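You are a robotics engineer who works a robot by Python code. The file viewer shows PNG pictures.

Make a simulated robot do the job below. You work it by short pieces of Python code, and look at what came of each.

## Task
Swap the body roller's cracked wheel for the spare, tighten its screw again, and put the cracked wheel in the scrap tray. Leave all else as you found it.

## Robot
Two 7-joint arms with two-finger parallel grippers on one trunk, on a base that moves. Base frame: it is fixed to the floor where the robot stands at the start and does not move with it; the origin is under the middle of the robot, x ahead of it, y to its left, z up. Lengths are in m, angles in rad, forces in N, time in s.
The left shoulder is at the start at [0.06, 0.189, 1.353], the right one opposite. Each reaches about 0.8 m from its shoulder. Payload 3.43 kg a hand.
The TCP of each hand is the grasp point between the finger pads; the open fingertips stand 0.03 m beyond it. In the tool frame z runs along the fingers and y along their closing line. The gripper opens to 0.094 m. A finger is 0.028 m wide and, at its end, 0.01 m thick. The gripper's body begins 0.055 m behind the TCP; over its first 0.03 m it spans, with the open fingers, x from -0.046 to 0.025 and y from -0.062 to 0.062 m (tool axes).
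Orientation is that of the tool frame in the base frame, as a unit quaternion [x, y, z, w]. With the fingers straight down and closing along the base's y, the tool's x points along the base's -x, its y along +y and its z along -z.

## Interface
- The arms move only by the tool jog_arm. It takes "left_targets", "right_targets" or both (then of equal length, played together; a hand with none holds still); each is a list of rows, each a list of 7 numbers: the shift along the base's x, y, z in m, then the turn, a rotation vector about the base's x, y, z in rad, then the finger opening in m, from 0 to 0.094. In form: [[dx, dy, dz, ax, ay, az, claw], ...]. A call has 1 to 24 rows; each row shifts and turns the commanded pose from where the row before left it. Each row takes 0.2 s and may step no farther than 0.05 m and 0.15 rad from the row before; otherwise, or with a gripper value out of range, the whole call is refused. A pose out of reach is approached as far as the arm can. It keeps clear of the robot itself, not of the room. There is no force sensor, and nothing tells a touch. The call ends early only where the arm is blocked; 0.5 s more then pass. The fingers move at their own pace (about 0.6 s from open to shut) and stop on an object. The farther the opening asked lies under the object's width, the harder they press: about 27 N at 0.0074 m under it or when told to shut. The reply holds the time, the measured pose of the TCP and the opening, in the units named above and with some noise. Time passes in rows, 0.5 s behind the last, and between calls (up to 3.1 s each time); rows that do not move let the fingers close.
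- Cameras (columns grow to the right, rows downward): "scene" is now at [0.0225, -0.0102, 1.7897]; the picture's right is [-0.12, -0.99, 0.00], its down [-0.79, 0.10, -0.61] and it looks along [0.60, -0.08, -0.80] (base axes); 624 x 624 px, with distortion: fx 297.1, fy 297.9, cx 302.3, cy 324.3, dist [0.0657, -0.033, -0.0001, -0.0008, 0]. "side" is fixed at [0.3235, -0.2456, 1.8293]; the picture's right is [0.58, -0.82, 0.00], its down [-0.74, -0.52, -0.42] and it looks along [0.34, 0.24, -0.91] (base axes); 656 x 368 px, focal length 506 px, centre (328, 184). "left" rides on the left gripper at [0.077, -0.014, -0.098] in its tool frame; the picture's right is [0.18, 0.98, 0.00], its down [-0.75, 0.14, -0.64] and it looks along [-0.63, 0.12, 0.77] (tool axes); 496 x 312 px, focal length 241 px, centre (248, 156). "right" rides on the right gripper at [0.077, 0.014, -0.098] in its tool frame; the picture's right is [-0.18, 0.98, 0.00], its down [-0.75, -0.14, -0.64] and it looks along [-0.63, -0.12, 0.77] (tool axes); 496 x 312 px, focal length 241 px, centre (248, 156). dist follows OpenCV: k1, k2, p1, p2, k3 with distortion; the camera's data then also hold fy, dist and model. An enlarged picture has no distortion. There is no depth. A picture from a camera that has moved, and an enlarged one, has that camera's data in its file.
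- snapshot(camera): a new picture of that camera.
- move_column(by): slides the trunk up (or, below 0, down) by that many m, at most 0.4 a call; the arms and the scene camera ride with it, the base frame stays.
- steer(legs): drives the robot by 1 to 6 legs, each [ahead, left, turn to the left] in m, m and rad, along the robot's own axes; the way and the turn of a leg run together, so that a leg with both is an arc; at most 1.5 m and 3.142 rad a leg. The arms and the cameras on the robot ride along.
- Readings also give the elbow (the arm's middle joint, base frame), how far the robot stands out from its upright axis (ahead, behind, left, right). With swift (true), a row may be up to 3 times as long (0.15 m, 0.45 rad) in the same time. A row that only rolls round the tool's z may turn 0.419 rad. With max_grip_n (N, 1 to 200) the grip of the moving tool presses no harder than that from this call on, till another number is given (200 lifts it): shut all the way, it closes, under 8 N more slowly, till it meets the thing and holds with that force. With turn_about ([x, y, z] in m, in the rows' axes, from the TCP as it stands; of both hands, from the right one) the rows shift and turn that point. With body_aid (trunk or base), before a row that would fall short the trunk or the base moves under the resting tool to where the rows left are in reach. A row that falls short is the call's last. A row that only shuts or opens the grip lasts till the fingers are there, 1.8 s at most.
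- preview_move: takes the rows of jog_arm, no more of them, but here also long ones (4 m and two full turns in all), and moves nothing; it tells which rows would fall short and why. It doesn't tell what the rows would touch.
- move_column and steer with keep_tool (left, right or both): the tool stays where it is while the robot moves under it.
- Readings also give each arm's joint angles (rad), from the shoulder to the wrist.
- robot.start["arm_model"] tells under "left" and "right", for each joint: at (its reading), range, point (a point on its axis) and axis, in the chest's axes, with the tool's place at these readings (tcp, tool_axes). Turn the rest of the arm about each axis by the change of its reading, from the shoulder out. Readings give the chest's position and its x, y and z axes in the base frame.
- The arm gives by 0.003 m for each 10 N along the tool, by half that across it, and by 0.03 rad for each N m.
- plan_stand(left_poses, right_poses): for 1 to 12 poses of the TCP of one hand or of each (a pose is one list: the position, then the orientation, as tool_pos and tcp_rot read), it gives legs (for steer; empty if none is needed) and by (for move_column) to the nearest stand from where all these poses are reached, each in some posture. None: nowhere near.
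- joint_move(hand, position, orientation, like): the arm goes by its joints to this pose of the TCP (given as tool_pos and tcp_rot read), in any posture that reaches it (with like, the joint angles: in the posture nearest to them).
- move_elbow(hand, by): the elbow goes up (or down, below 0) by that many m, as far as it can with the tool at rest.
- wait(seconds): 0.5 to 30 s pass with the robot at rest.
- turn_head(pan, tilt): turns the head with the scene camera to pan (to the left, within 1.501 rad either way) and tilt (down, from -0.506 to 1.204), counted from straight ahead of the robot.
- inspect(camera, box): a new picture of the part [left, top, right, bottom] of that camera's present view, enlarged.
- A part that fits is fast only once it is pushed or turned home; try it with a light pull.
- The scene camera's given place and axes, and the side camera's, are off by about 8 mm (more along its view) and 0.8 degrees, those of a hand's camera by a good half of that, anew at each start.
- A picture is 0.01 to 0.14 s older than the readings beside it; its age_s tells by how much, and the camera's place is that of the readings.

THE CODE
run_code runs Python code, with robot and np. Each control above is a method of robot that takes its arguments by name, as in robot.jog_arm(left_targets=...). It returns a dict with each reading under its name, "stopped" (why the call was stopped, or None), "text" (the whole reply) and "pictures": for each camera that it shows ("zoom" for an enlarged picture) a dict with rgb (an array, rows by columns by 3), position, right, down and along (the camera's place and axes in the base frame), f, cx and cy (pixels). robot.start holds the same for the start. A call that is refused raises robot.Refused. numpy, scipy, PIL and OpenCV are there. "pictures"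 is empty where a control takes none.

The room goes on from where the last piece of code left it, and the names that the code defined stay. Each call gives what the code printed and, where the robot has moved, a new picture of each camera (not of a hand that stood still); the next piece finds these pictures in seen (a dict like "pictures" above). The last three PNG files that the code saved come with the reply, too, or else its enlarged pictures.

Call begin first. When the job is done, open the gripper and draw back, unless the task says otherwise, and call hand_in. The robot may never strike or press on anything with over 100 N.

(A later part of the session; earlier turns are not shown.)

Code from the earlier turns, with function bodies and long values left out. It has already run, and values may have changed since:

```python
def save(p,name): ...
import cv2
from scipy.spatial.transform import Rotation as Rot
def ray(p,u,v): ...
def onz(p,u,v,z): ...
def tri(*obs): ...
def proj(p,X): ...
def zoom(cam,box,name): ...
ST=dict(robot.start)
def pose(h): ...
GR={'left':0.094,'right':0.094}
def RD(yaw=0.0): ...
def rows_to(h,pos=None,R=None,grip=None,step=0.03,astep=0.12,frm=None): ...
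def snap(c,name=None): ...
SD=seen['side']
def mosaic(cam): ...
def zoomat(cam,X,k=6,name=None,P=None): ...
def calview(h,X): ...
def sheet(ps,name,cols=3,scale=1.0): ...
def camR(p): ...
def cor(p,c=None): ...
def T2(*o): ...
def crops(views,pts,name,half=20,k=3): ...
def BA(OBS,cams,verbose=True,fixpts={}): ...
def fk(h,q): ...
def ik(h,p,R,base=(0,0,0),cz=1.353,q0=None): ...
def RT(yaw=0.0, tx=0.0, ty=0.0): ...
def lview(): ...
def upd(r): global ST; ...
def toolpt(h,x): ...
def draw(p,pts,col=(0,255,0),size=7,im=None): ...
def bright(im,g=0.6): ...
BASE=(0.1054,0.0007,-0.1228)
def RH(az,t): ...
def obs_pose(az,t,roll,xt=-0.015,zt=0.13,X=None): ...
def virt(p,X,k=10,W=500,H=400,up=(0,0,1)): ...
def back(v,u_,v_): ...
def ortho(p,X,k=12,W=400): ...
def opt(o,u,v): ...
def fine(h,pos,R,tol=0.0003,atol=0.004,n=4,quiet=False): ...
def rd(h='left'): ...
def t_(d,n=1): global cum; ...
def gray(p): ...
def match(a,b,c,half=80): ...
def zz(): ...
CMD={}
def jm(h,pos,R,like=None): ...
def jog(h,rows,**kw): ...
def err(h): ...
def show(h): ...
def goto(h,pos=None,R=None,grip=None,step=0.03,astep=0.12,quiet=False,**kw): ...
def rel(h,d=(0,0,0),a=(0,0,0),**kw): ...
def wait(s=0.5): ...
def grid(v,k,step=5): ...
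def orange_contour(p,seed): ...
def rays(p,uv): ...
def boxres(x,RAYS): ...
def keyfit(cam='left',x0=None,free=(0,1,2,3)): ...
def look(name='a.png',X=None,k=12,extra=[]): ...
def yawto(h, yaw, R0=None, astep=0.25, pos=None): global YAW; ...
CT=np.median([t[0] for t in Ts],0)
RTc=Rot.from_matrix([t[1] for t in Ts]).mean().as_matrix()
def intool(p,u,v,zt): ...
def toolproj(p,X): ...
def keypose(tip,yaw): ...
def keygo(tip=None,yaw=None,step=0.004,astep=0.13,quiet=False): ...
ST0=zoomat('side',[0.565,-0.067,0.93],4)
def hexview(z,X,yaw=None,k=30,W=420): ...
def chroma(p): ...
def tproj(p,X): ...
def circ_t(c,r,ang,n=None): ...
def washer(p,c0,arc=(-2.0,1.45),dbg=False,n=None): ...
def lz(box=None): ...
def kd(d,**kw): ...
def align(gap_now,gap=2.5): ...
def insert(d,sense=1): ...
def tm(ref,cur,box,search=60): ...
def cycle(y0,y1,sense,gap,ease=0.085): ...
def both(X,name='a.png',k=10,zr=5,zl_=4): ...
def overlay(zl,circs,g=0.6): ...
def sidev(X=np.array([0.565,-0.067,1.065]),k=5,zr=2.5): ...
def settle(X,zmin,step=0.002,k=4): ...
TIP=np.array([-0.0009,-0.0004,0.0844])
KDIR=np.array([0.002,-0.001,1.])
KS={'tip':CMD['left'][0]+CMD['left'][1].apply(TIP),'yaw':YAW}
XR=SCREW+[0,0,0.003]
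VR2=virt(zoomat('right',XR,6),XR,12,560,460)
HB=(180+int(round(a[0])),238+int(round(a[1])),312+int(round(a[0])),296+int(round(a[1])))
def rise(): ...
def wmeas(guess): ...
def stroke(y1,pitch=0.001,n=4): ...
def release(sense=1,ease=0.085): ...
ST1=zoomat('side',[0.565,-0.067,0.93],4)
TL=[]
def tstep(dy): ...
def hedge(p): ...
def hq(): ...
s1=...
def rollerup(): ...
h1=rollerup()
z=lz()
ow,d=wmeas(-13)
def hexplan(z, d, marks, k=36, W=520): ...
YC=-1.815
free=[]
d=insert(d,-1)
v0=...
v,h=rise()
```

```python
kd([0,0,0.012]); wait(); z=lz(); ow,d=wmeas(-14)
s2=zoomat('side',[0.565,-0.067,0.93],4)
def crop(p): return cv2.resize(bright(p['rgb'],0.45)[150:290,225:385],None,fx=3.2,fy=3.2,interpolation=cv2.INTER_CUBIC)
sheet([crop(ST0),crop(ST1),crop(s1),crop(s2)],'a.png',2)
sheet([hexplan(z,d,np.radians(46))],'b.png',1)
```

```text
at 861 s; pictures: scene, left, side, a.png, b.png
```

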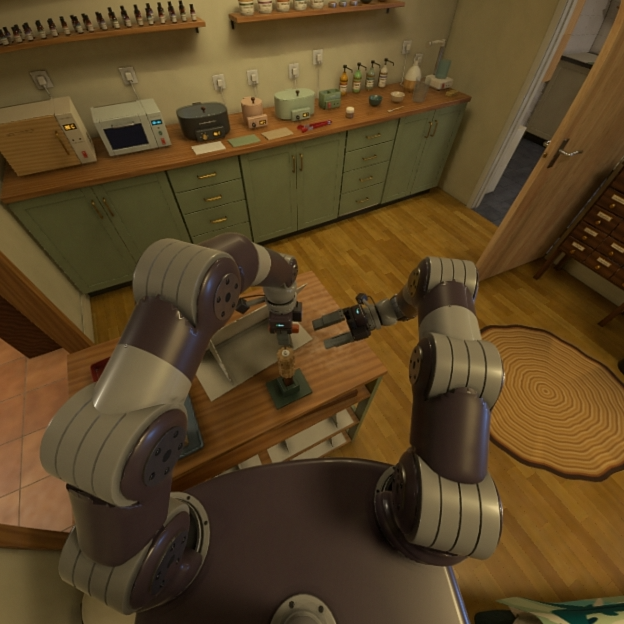

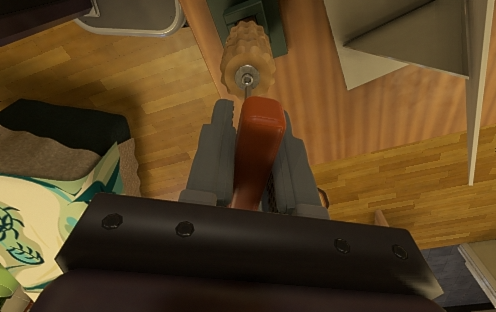

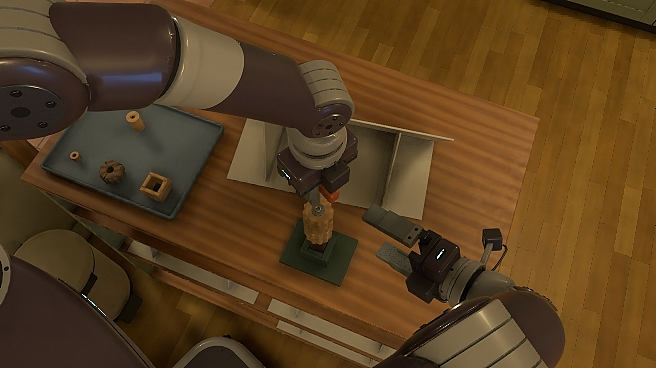

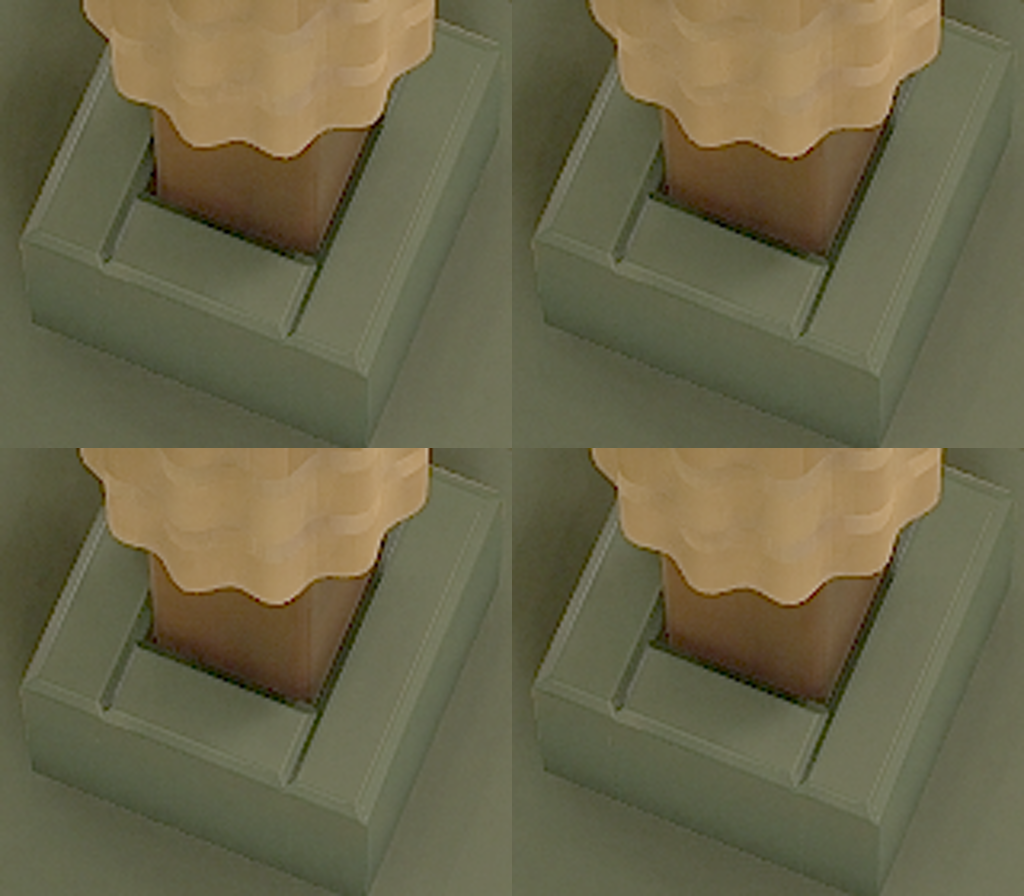

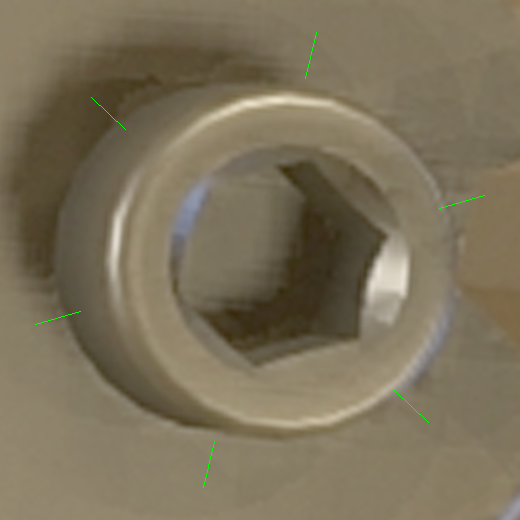

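```python
kd([0,0,0.025],step=0.01); keygo(yaw=0.24,quiet=True)
jm('left',*keypose(KS['tip'],KS['yaw']))
keygo([0.47,0.08,1.13],step=0.03,quiet=True); keygo([0.46,0.35,1.125],step=0.03,quiet=True); keygo([0.53,0.42,1.0],step=0.03,quiet=True)
KH=np.array([0.565,0.4283,0.893])
keygo(KH+[0,0,0.03],step=0.02,quiet=True); keygo(KH+[0,0,0.007],step=0.006); wait()
zl=lz([195,45,300,111]); s1_=zoomat('side',[0.564,0.428,0.9],6)
sheet([overlay(zl,[(TIP+KDIR*0.007,0.0055),(TIP+KDIR*0.007,0.014)]),s1_],'a.png',2,1.2)
```

```text
tip [0.565  0.4283 0.9   ] yaw 0.24 left cmd [0.5639 0.4284 0.9844] err [ 0.2 -0.2 -0.3] [-0.001  0.002  0.001] w 0.0213 q [ 0.709  0.983  0.541  1.134  0.     0.48  -0.346]
at 876 s; pictures: scene, left, side, a.png
```

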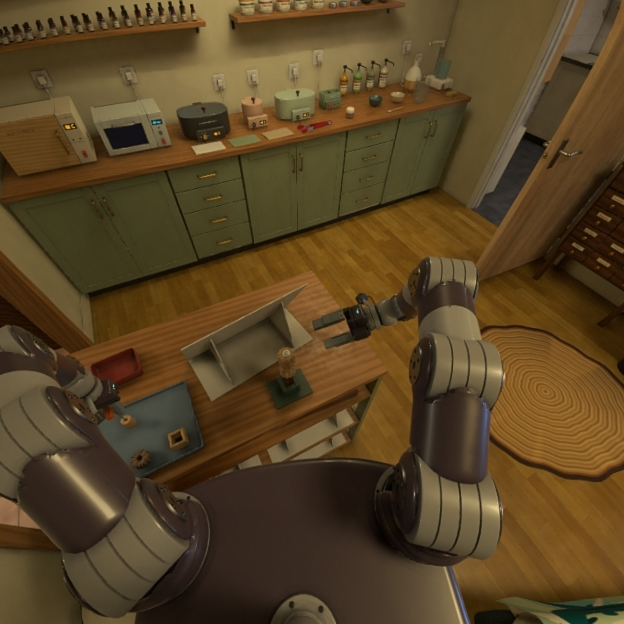

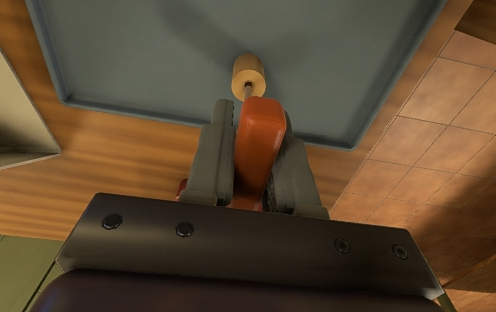

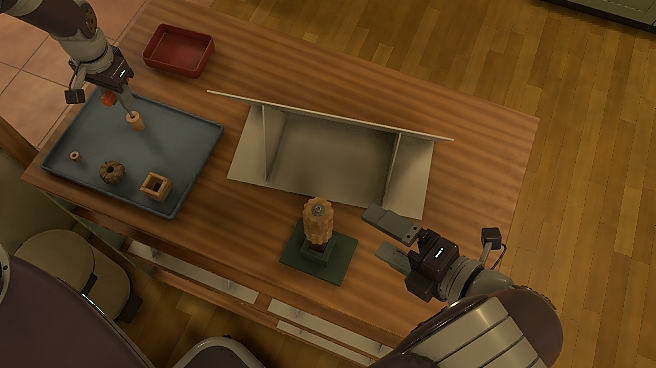

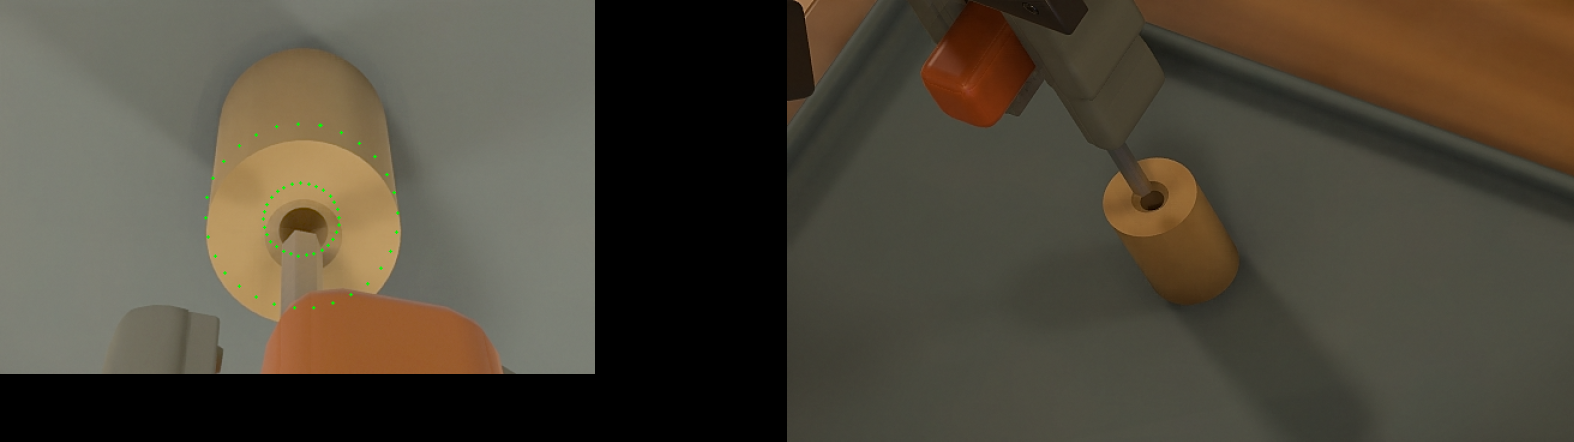

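```python
kd([0.0012,0.0003,0]); KH=np.r_[KS['tip'][:2],0.893]
keygo(KH+[0,0,-0.008],step=0.003); assert abs(err('left')[0][2])<3.5
keygo([KH[0],KH[1],0.8558],step=0.005)
jog('left',[[0,0,0,0,0,0,0.036]]); wait()
rel('left',[0,0,0.06],step=0.01,quiet=True); goto('left',[0.5643,0.4287,1.03],RD(0.24),grip=0.068,quiet=True); s1_=zoomat('side',[0.564,0.428,0.93],6)
goto('left',[0.45,0.387,1.02],RD(0.23),quiet=True); goto('left',[0.45,0.387,0.935],step=0.012); wait()
zl=lz([165,55,331,159])
sheet([overlay(zl,[([0,0,0.055],0.02),([0,0,0.055],0.008)]),s1_],'a.png',2,1.2)
SCR=np.array([0.765,0.49,0.86])
print('scrap',tri((SD,161,24),(seen['scene'],91,362)) )
for ty in (0.35,0.5,0.65):
    print(ty,ik('left',[0.76,0.49,0.90],Rot.from_rotvec([0,0,0.35])*RT(0,0,-ty),BASE,1.355),ik('left',[0.76,0.49,0.90],Rot.from_rotvec([0,0,0.35])*RT(0,0,-ty),BASE,1.2))
print(ik('left',[0.76,0.49,0.90],RD(0.3),BASE,1.15))
```

```text
tip [0.5662 0.4286 0.885 ] yaw 0.24 left cmd [0.5651 0.4287 0.9694] err [ 0.  -0.3 -1. ] [-0.001  0.002  0.001] w 0.0213 q [ 0.707  1.035  0.534  1.098  0.     0.473 -0.344]
tip [0.5662 0.4286 0.8558] yaw 0.24 left cmd [0.5651 0.4287 0.9402] err [ 1.1 -0.1 -1.2] [-0.002  0.004  0.001] w 0.0213 q [ 0.707  1.134  0.52   1.028  0.     0.459 -0.344]
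left cmd [0.45  0.387 0.935] err [0.6 1.2 0.2] [-0.     0.002  0.001] w 0.0675 q [ 0.792  0.859  0.805  1.393 -0.002  0.087 -0.435]
scrap (array([0.7534, 0.5058, 0.9693]), [0.002663185370941527, 0.0026631853709413907])
0.35 (array([ 0.63,  2.05, -0.21,  0.34,  0.1 ,  0.43, -0.23]), 0.266) (array([ 0.64,  1.62, -0.15,  0.53,  0.08,  0.8 , -0.21]), 0.0)
0.5 (array([ 0.64,  2.07, -0.21,  0.34,  0.19,  0.35, -0.32]), 0.162) (array([ 0.65,  1.5 , -0.21,  0.98, -2.86, -0.39,  2.73]), 0.023)
0.65 (array([ 0.65,  2.09, -0.21,  0.34,  0.38,  0.26, -0.51]), 0.07) (array([ 0.65,  1.42, -0.16,  1.14, -2.32, -0.15,  2.18]), 0.0)
(array([ 0.62,  1.55, -0.21,  0.59, -0.  ,  0.96, -0.2 ]), 0.279)
at 888 s; pictures: scene, left, side, a.png
```

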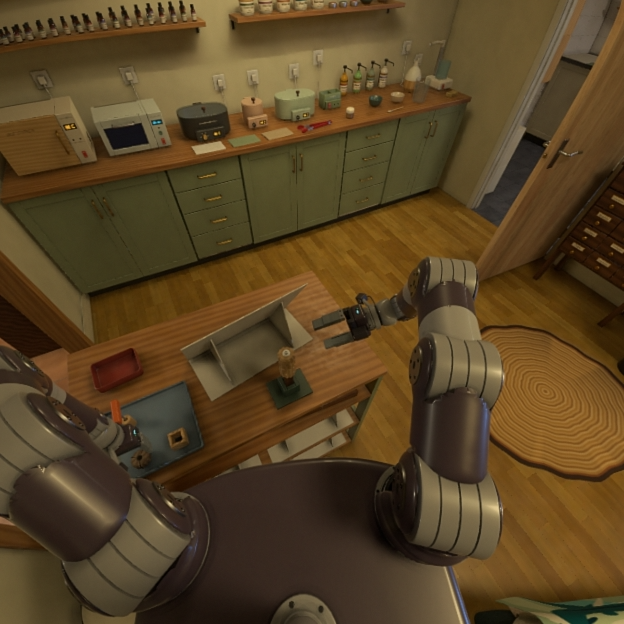

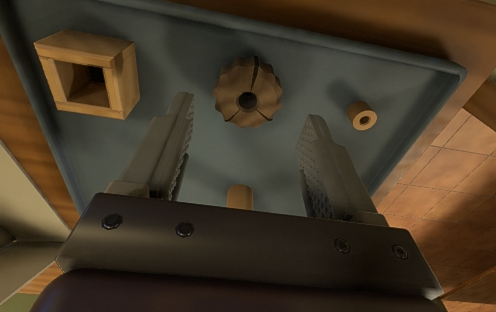

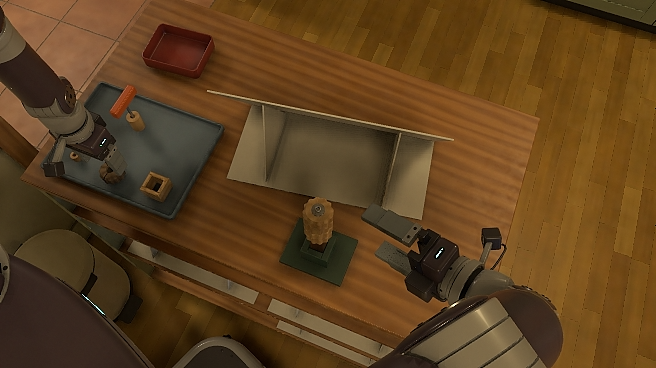

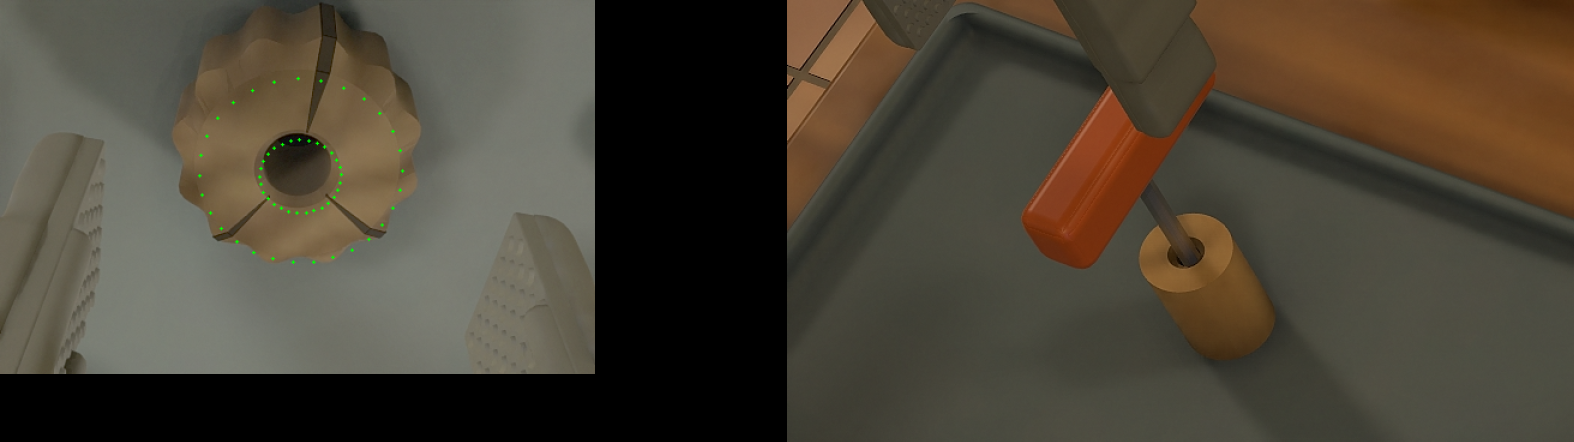

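```python
x=intool(zl,297/1.2,170/1.2,0.055); CW=CMD['left'][0]+CMD['left'][1].apply([x[0],x[1],0]); CW[2]=0.866; print(CW)
goto('left',[0.45,0.387,1.05],step=0.02,quiet=True)
goto('left',[0.62,0.45,1.07],RD(0.4),grip=0.094); wait(); T1=mosaic('left')
goto('left',[0.56,0.42,1.10],RD(0.23),quiet=True); wait(); T2=mosaic('left')
sheet([T1['rgb'][120:450,280:760],T2['rgb'][120:450,280:760]],'a.png',2,1.5)
def RL(yaw,t): return Rot.from_rotvec([0,0,yaw])*RT(0,0,-t)
for cz in (1.25,1.2,1.15):
    for t in (0.2,0.3):
        print(cz,t,ik('left',[0.755,0.485,0.892],RL(0.49,t),BASE,cz,q0=[0.6,1.4,0,0.7,0,0.7,0]),ik('left',[0.755,0.485,0.97],RL(0.49,t),BASE,cz,q0=[0.6,1.4,0,0.7,0,0.7,0]),ik('left',[0.445,0.383,0.89],RL(0.667,t),BASE,cz,q0=[0.8,0.6,0.8,1.6,0,0,0]))
```

```text
[0.4488 0.3858 0.866 ]
left cmd [0.62 0.45 1.07] err [ 1.2  0.  -0. ] [0.003 0.005 0.001] w 0.0934 q [ 0.681  0.972  0.374  1.016 -0.005  0.78  -0.154]
1.25 0.2 (array([ 0.62,  1.85, -0.21,  0.34, -0.  ,  0.85, -0.  ]), 0.141) (array([ 0.62,  1.64, -0.21,  0.49, -0.  ,  0.96, -0.  ]), 0.07) (array([ 0.79,  0.59,  0.89,  1.65,  0.  , -0.19, -0.  ]), 0.0)
1.25 0.3 (array([ 0.62,  1.85, -0.21,  0.34,  0.  ,  0.81, -0.  ]), 0.055) (array([ 0.62,  1.54, -0.09,  0.54,  0.  ,  0.86, -0.  ]), 0.0) (array([ 0.79,  0.57,  0.95,  1.67,  0.  , -0.35, -0.  ]), 0.0)
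1.2 0.2 (array([ 0.62,  1.74, -0.21,  0.38, -0.  ,  0.96, -0.  ]), 0.085) (array([ 0.62,  1.49, -0.21,  0.64, -0.  ,  0.96, -0.  ]), 0.071) (array([ 0.79,  0.43,  0.85,  1.78,  0.01, -0.11, -0.01]), 0.0)
1.2 0.3 (array([ 0.62,  1.69, -0.16,  0.41,  0.  ,  0.9 , -0.  ]), 0.0) (array([ 0.62,  1.39, -0.07,  0.63,  0.  ,  0.89, -0.  ]), 0.0) (array([ 0.79,  0.4 ,  0.91,  1.81,  0.  , -0.27, -0.  ]), 0.0)
1.15 0.2 (array([ 0.62,  1.57, -0.21,  0.56, -0.  ,  0.96, -0.  ]), 0.067) (array([ 0.62,  1.36, -0.21,  0.75, -0.  ,  0.96, -0.  ]), 0.094) (array([ 0.79,  0.31,  0.74,  1.91,  0.05, -0.02, -0.05]), 0.0)
1.15 0.3 (array([ 0.62,  1.46, -0.08,  0.59,  0.  ,  0.86, -0.  ]), 0.0) (array([ 0.62,  1.32, -0.13,  0.69,  0.  ,  0.96, -0.  ]), 0.0) (array([ 0.79,  0.25,  0.83,  1.93,  0.01, -0.16, -0.01]), 0.0)
at 894 s; pictures: scene, left, side, a.png
```

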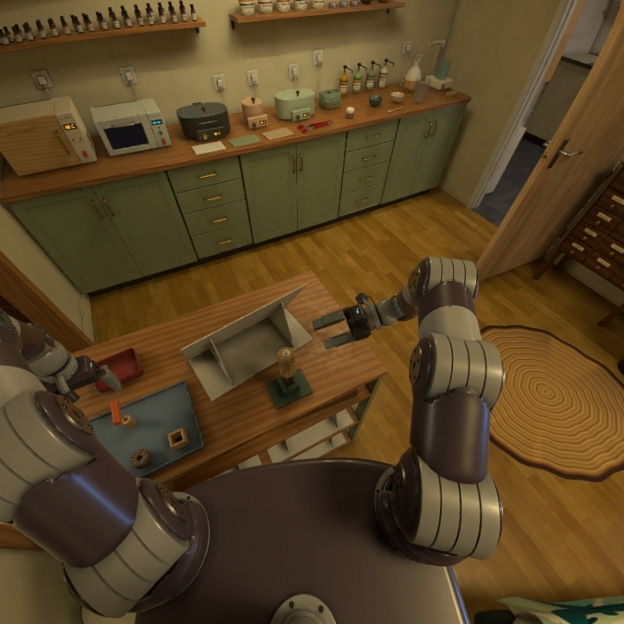

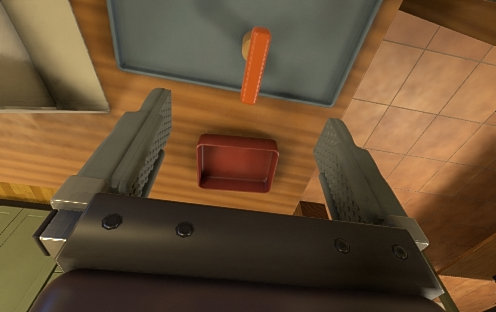

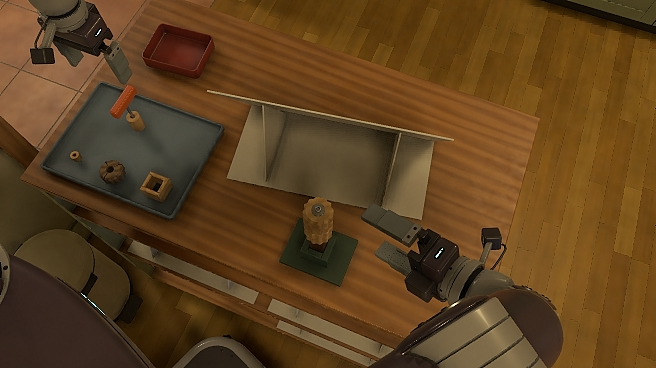

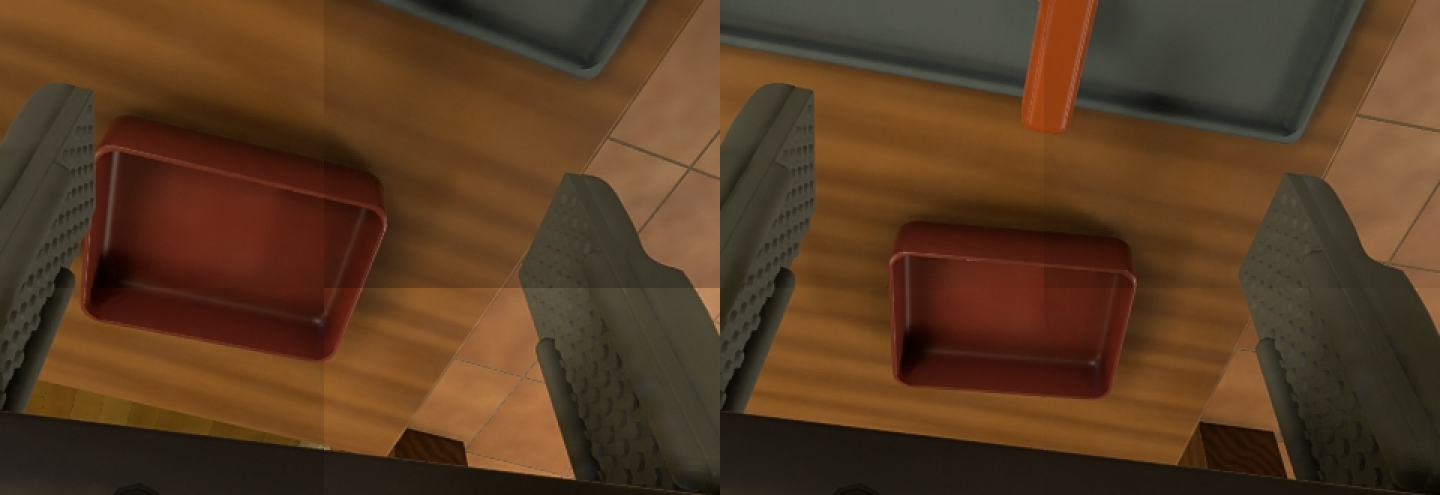

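```python
cs=[]
for (a,b),(c,d),sd in zip([(95,140),(392,207),(330,364),(80,315)],[(170,250),(418,270),(392,400),(172,385)],[(197,77),(141,56),(161,22),(214,37)]):
    o1=(cor(T1),a/1.5+280,b/1.5+120); o2=(cor(T2),c/1.5+280,d/1.5+120)
    x,e=tri(o1,o2); x2,e2=tri(o1,o2,(SD,*sd)); print(x,np.round(e,4),x2,onz(*o1,0.882)); cs.append(onz(*o1,0.882))
SCR=np.mean(cs,0); print(SCR)
p,R=CMD['right']; goto('right',p-R.apply([0,0,0.06]),quiet=True); goto('right',[0.44,-0.33,1.27],RH(1.0,0.35)*Rot.from_rotvec([0,0,1.57]))
goto('left',[0.46,0.39,1.20],RD(0.667))
r=upd(robot.move_column(by=-0.155)); print(r['text'])
```

```text
[0.7305 0.4076 0.8945] [0.001 0.001] [0.7318 0.4071 0.8897] [0.7383 0.4087 0.882 ]
[0.6841 0.5296 0.9006] [0.0006 0.0006] [0.6839 0.5286 0.9077] [0.6933 0.539  0.882 ]
[0.7915 0.5707 0.8899] [0.0006 0.0006] [0.7946 0.5738 0.8905] [0.7981 0.5747 0.882 ]
[0.8128 0.4371 0.911 ] [0.0018 0.0018] [0.832  0.4405 0.8954] [0.8414 0.4426 0.882 ]
[0.7678 0.4912 0.882 ]
right cmd [ 0.44 -0.33  1.27] err [ 0.9 -1.5 -0.7] [-0.005 -0.003  0.005] w 0.094 q [ 0.873  0.473  0.379  1.868 -2.094 -1.414 -1.189]
left cmd [0.46 0.39 1.2 ] err [ 1.2 -0.5  0.5] [-0.003  0.003 -0.003] w 0.0934 q [0.782 0.15  0.579 1.782 0.003 0.634 0.002]
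time_s: 901.3
left_tool_pos: [0.4582, 0.3886, 1.0472]
left_tcp_rot: [-0.326, 0.945, -0.001, -0.002]
left_gripper_width: 0.0934
left_joint angles: [0.782, 0.14, 0.595, 1.773, 0.003, 0.637, 0.002]
left_elbow: [0.3121, 0.275, 1.4508]
right_tool_pos: [0.44, -0.3312, 1.1154]
right_tcp_rot: [0.787, -0.231, 0.162, -0.549]
right_gripper_width: 0.094
right_joint angles: [0.873, 0.473, 0.372, 1.878, -2.091, -1.412, -1.189]
right_elbow: [0.2596, -0.3734, 1.4199]
trunk travel left (down, up): [-0.77, 0.22]
robot x, y, heading: [0.1054, -0.0011, -0.123]
stands out: [0.42, 0.249, 0.485, 0.518]
chest position: [0.1067, -0.0015, 1.1992]
chest axes: [[0.9925, -0.1224, -0.0008], [0.1224, 0.9925, 0.0001], [0.0008, -0.0002, 1.0]]
head pan, tilt: [-0.126, 0.918]
at 901 s; pictures: scene, right, left, side
```

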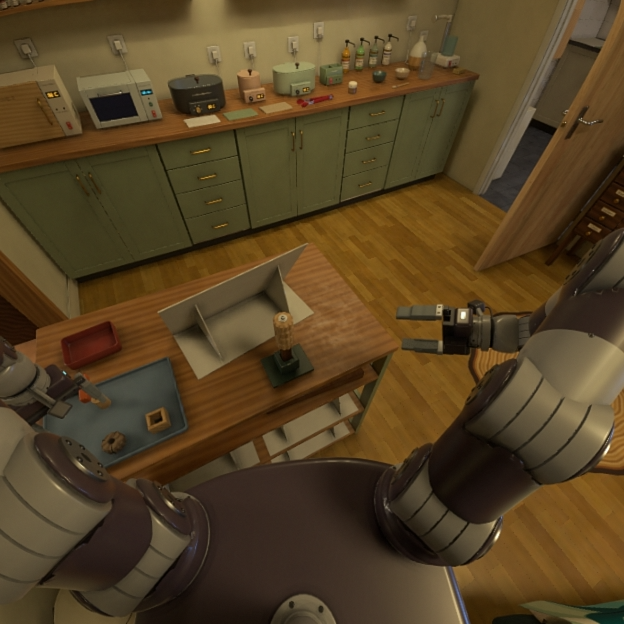

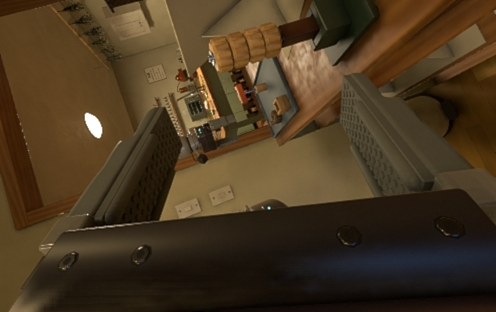

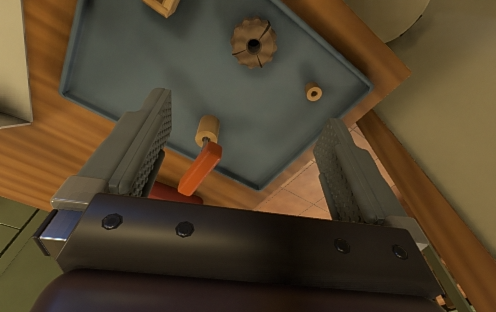

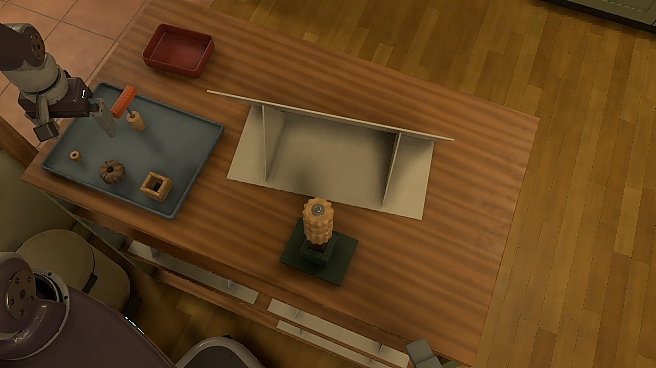

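```python
CMD['right']=pose('right'); CMD['left']=pose('left')
TL_=0.34; R1=RL(0.667,TL_); G=CW-R1.apply([0,0,0.025]); print(G)
for z in (0.89,0.92,0.95,1.0,1.05): print(z,ik('left',[G[0],G[1],z],R1,BASE,1.2,q0=[0.8,0.4,0.9,1.8,0,-0.2,0]))
jm('left',[0.445,0.383,1.0],RD(0.667)); jog('left',[[0,0,0,0,0,0,0.068]])
q,e=ik('left',[G[0],G[1],0.935],R1,BASE,1.2,q0=[0.8,0.4,0.9,1.8,0,-0.2,0])
jm('left',[G[0],G[1],0.935],R1,like=q); show('left'); wait()
zl=lz([165,55,331,159]); im=bright(zl['rgb']).copy()
p,R=CMD['left']; ang=np.linspace(0,6.28,30)
for r_ in (0.02,0.008):
    W=np.c_[CW[0]+r_*np.cos(ang),CW[1]+r_*np.sin(ang),0.88+0*ang]
    for u,v in tproj(zl,R.inv().apply(W-p)): cv2.circle(im,(int(u),int(v)),1,(0,255,0),-1)
sheet([im,zoomat('side',CW+[0,0,0.03],4)],'a.png',2,1.1)
```

```text
[0.4423 0.3806 0.8896]
0.89 (array([ 0.79,  0.37,  0.95,  1.82,  0.  , -0.34, -0.  ]), 0.0)
0.92 (array([ 0.79,  0.28,  0.91,  1.9 ,  0.  , -0.28, -0.  ]), 0.0)
0.95 (array([ 0.79,  0.19,  0.86,  1.96,  0.01, -0.2 , -0.01]), 0.0)
1.0 (array([ 0.79,  0.05,  0.76,  2.05,  0.02, -0.06, -0.02]), 0.0)
1.05 (array([ 0.79, -0.08,  0.67,  2.1 , -0.01,  0.11,  0.01]), 0.0)
left cmd [0.4423 0.3806 0.935 ] err [-0.5 -0.3 -0.6] [ 0.003  0.005 -0.005] w 0.0674 q [ 0.792  0.199  0.925  1.901  0.009 -0.222 -0.014]
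at 905 s; pictures: scene, left, side, a.png
```

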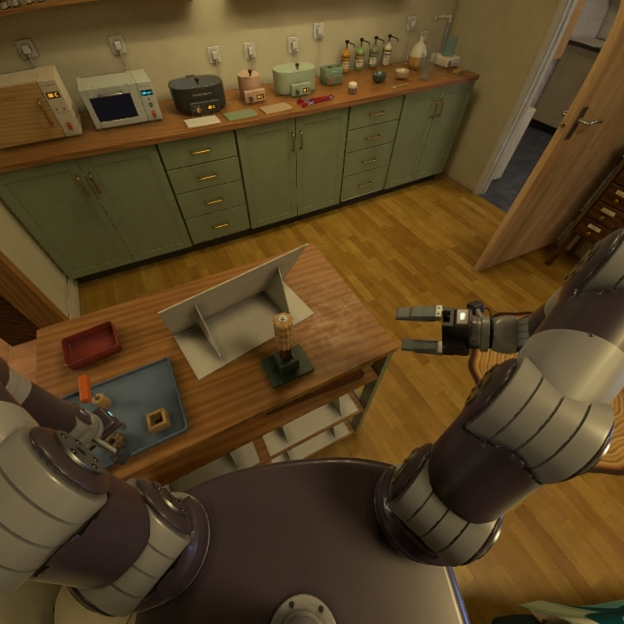

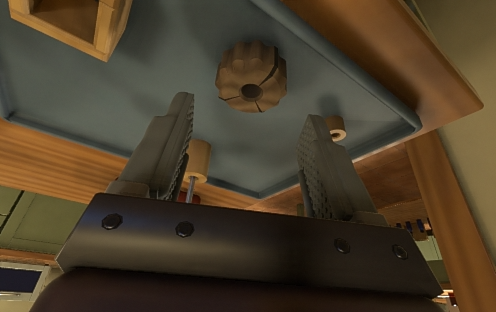

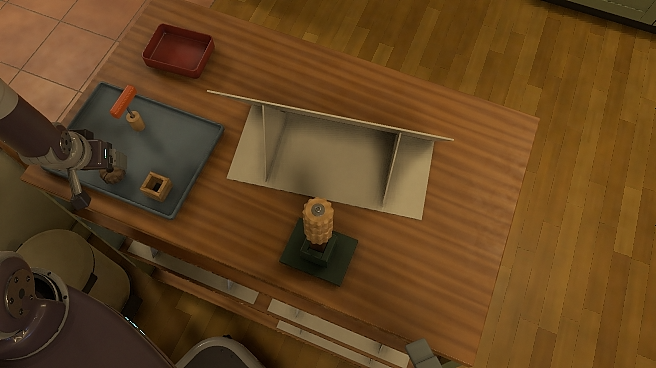

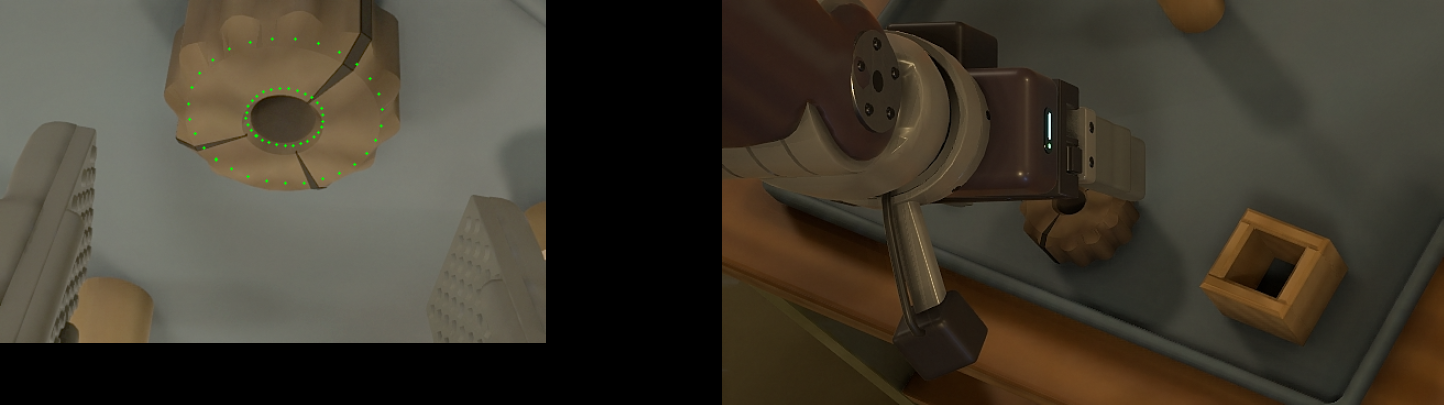

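```python
goto('left',[G[0]+0.001,G[1]+0.0005,0.8905],step=0.006); wait()
jog('left',[[0,0,0,0,0,0,0.056]]); jog('left',[[0,0,0,0,0,0,0.0]],max_grip_n=18); wait(); show('left')
rel('left',[0,0,0.015],step=0.003); rel('left',[0,0,0.04],step=0.01); za_=lz([186,85,310,163])
assert 0.045<ST['left_gripper_width']<0.052
R2=RL(0.49,TL_); PT=np.array([0.757,0.486,0.866])-R2.apply([0,0,0.025]); print(PT)
for p,R in (([0.46,0.39,1.08],R1),([0.6,0.43,1.06],RL(0.55,TL_)),([PT[0],PT[1],1.03],R2),(PT,R2)): print(ik('left',p,R,BASE,1.2,q0=[0.7,0.8,0.3,1.2,0,0.5,0]))
q,e=ik('left',[0.46,0.39,1.08],R1,BASE,1.2,q0=[0.8,0.0,0.6,2.0,0,0.2,0]); jm('left',[0.46,0.39,1.08],R1,like=q); show('left')
goto('left',[0.6,0.43,1.06],RL(0.55,TL_),step=0.02); goto('left',[PT[0],PT[1],1.02],R2,step=0.02); goto('left',[PT[0],PT[1],0.96],step=0.012); wait()
sheet([bright(za_['rgb']),zoomat('side',[0.72,0.47,0.92],3.5)],'a.png',2,1.1)
```

```text
left cmd [0.4433 0.3811 0.8905] err [-0.5  0.2 -1.6] [ 0.002  0.007 -0.003] w 0.0674 q [ 0.789  0.349  0.986  1.785  0.009 -0.318 -0.012]
left cmd [0.4433 0.3811 0.8905] err [-1.3 -0.1 -0.4] [-0.001 -0.001  0.001] w 0.0491 q [ 0.798  0.346  0.988  1.789 -0.014 -0.321  0.003]
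left cmd [0.4433 0.3811 0.9055] err [ 0.3  0.1 -2.1] [-0.001 -0.001  0.001] w 0.0491 q [ 0.796  0.295  0.97   1.829 -0.012 -0.295  0.005]
left cmd [0.4433 0.3811 0.9455] err [-1.2  0.4 -1.4] [-0.001 -0.003 -0.004] w 0.0491 q [ 0.796  0.171  0.909  1.922 -0.021 -0.202  0.012]
[0.7496 0.4821 0.8896]
(array([ 0.78,  0.01,  0.46,  2.13, -0.03,  0.21,  0.04]), 0.0)
(array([ 0.67,  0.42,  0.39,  1.59, -0.01,  0.4 ,  0.01]), 0.0)
(array([ 0.62,  1.14,  0.05,  0.76,  0.  ,  0.85, -0.  ]), 0.0)
(array([ 0.62,  1.48,  0.02,  0.61,  0.  ,  0.69, -0.  ]), 0.0)
left cmd [0.46 0.39 1.08] err [ 0.3 -0.3 -0.7] [ 0.001  0.    -0.001] w 0.0491 q [ 0.782 -0.096  0.625  2.018 -0.002  0.253  0.007]
left cmd [0.6  0.43 1.06] err [0.1 0.7 1.5] [-0.002 -0.001  0.003] w 0.0491 q [0.672 0.367 0.499 1.51  0.005 0.426 0.002]
left cmd [0.7496 0.4821 1.02  ] err [-0.7  0.7  2. ] [0.001 0.004 0.   ] w 0.0491 q [ 0.62   1.126  0.127  0.703  0.002  0.848 -0.007]
left cmd [0.7496 0.4821 0.96  ] err [-0.3 -0.7 -0.1] [0.001 0.004 0.   ] w 0.0491 q [ 0.616  1.223  0.157  0.672  0.     0.75  -0.003]
at 921 s; pictures: scene, left, side, a.png
```

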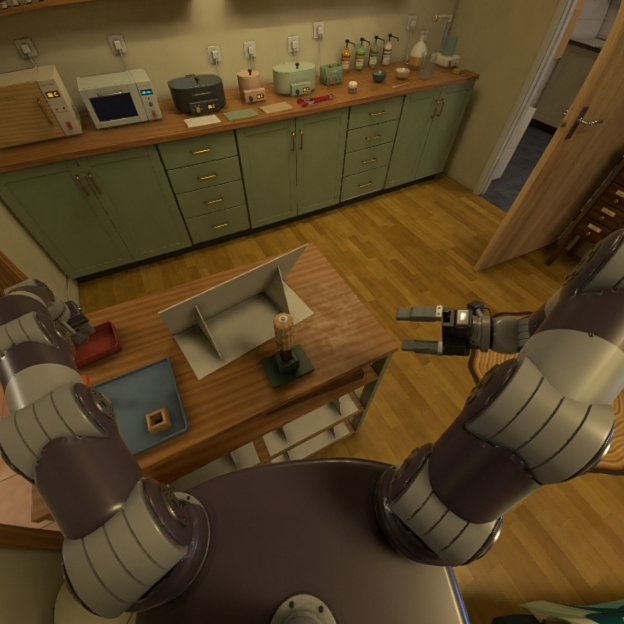

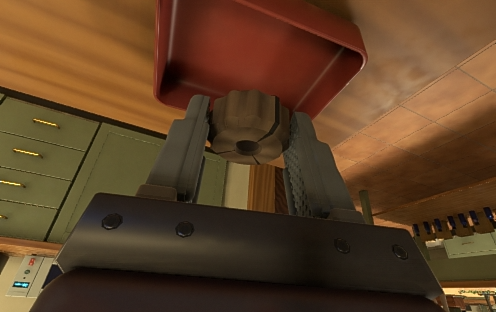

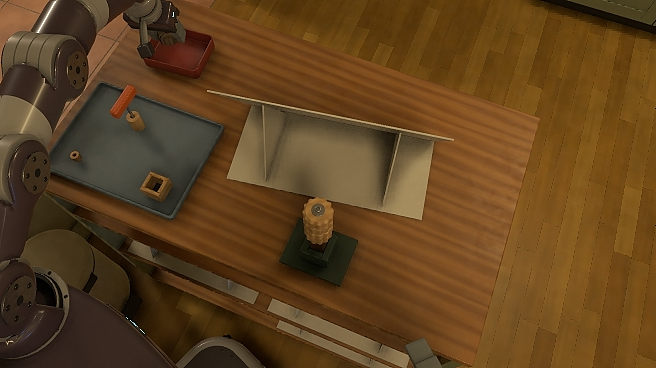

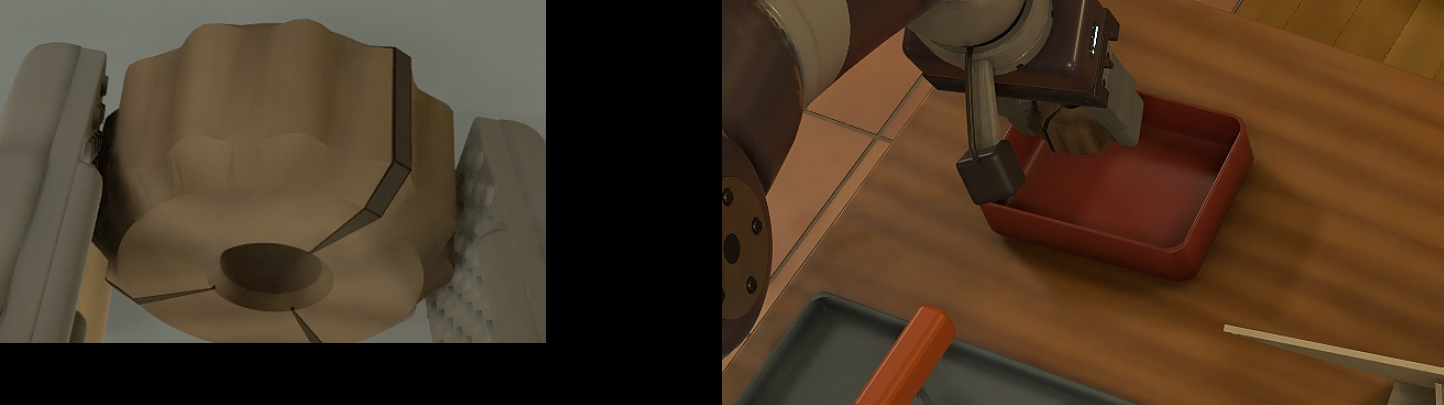

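```python
goto('left',[PT[0],PT[1],0.925],step=0.008); s1_=zoomat('side',[0.72,0.47,0.92],3.5)
goto('left',[PT[0],PT[1],0.90],step=0.005); wait()
e0=err('left')[0][2]; box=[60,20,440,259]; prev=lz(box)
for i in range(9):
    rel('left',[0,0,-0.002],quiet=True); jog('left',[[0,0,0,0,0,0,GR['left']]]); z=lz(box); e=err('left')[0][2]
    c,v=match(prev,z,(420,75),45); prev=z; print(round(CMD['left'][0][2],4),e,np.round(c-[420,75],1),round(v,2))
    if e>2.6: break
sheet([s1_,zoomat('side',[0.72,0.47,0.92],3.5),bright(z['rgb'])],'a.png',3,0.9)
```

```text
left cmd [0.7496 0.4821 0.925 ] err [-0.  -0.9  0.4] [-0.001  0.004  0.002] w 0.0491 q [ 0.616  1.323  0.141  0.614  0.     0.726 -0.003]
left cmd [0.7496 0.4821 0.9   ] err [ 0.1  0.6 -0.4] [-0.001  0.004  0.002] w 0.0491 q [ 0.618  1.4    0.127  0.569  0.002  0.709 -0.005]
0.898 0.8 [0.7 3.5] 1.0
0.896 0.6 [0.9 2.4] 1.0
0.894 0.7 [1.1 2.9] 1.0
0.892 1.1 [0.9 1.2] 1.0
0.89 0.5 [1.7 5.2] 1.0
0.888 -1.0 [0.9 3.3] 1.0
0.886 0.8 [ 0.9 -0.1] 1.0
0.884 2.7 [0.2 0.5] 1.0
at 931 s; pictures: scene, left, side, a.png
```

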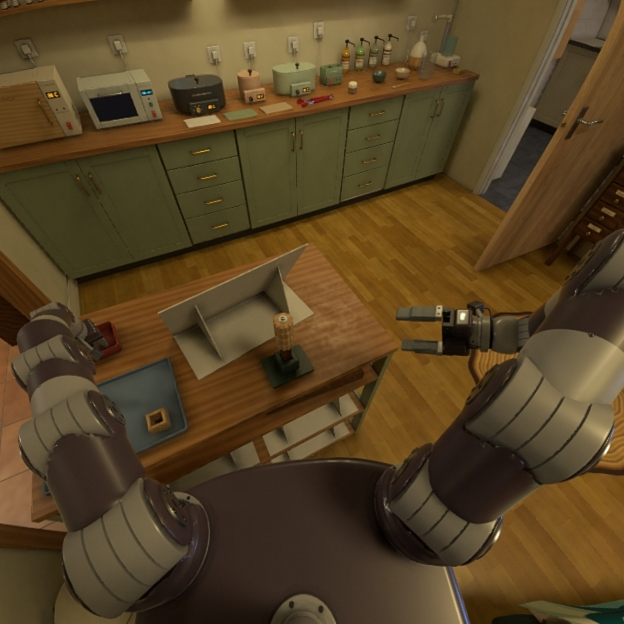

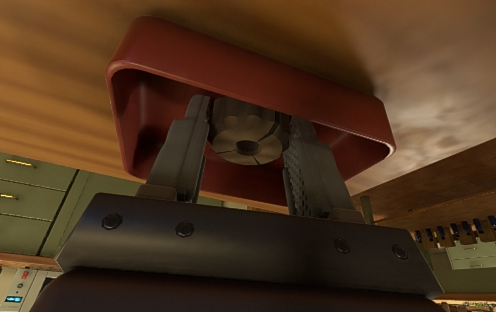

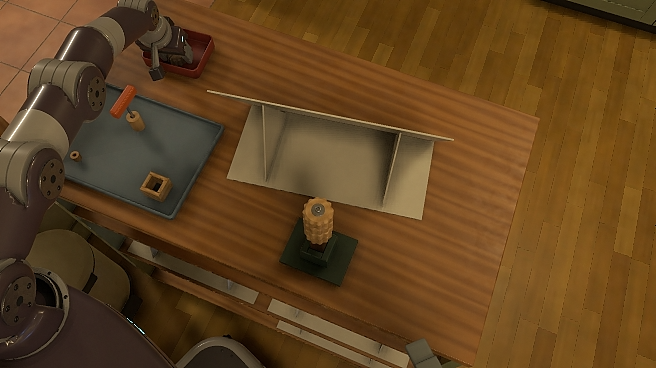

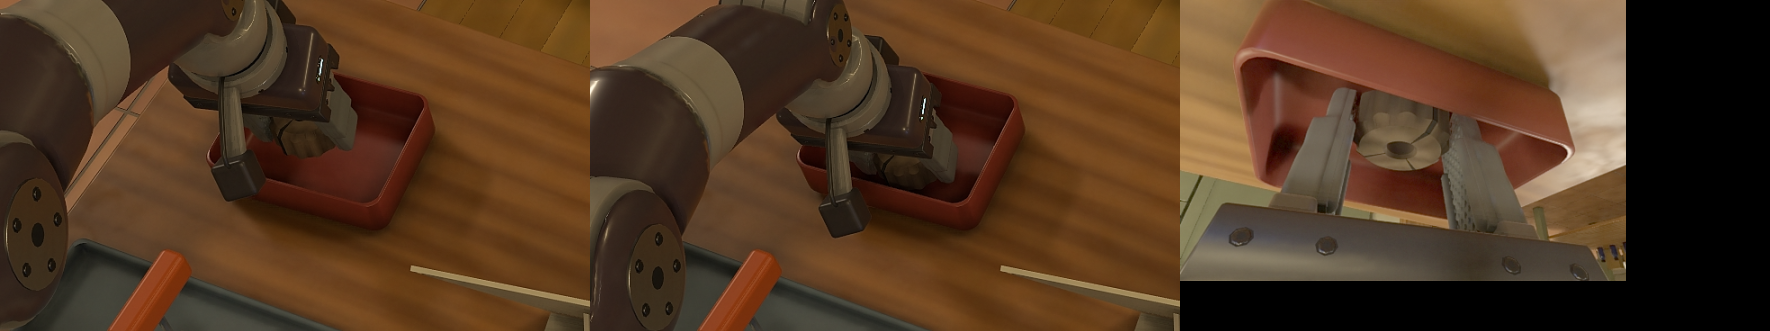

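```python
rel('left',[0,0,0.003]); jog('left',[[0,0,0,0,0,0,0.064]]); wait()
goto('left',[PT[0],PT[1],0.95],step=0.008,quiet=True); goto('left',[PT[0]-0.01,PT[1]-0.005,1.03],step=0.015,quiet=True)
goto('left',[0.6,0.43,1.08],RL(0.5,0.15),grip=0.094,quiet=True); goto('left',[0.47,0.39,1.08],RD(0.3),max_grip_n=200)
r=upd(robot.move_column(by=0.155)); CMD['left']=pose('left'); CMD['right']=pose('right')
goto('left',[0.42,0.33,1.22],RD(0.0)); wait()
f1=snap('side'); f2=zoomat('side',[0.565,-0.067,0.98],3.5); f3=robot.inspect(camera='side',box=[20,10,250,225])['pictures']['zoom']
f4=zoomat('right',[0.565,-0.067,1.0],2.5); f4=virt(f4,[0.565,-0.067,0.995],1.7,330,368)
sheet([f2,f3,f4,np.abs(f1['rgb'].astype(int)-SD['rgb'].astype(int)).clip(0,80).astype('uint8')*3],'a.png',2)
```

```text
left cmd [0.7496 0.4821 0.887 ] err [ 0.4  0.6 -0.3] [-0.003  0.002  0.002] w 0.0491 q [ 0.618  1.447  0.112  0.538  0.003  0.703 -0.005]
left cmd [0.47 0.39 1.08] err [0.5 2.  1.5] [0.002 0.    0.003] w 0.0942 q [ 0.766  0.134  0.51   1.761 -0.003  0.735 -0.337]
left cmd [0.42 0.33 1.22] err [-2.4 -1.5  0.1] [ 0.004  0.002 -0.006] w 0.0942 q [ 0.698 -0.054  0.55   2.073 -0.003  0.569 -0.574]
at 944 s; pictures: scene, right, left, side, a.png
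```

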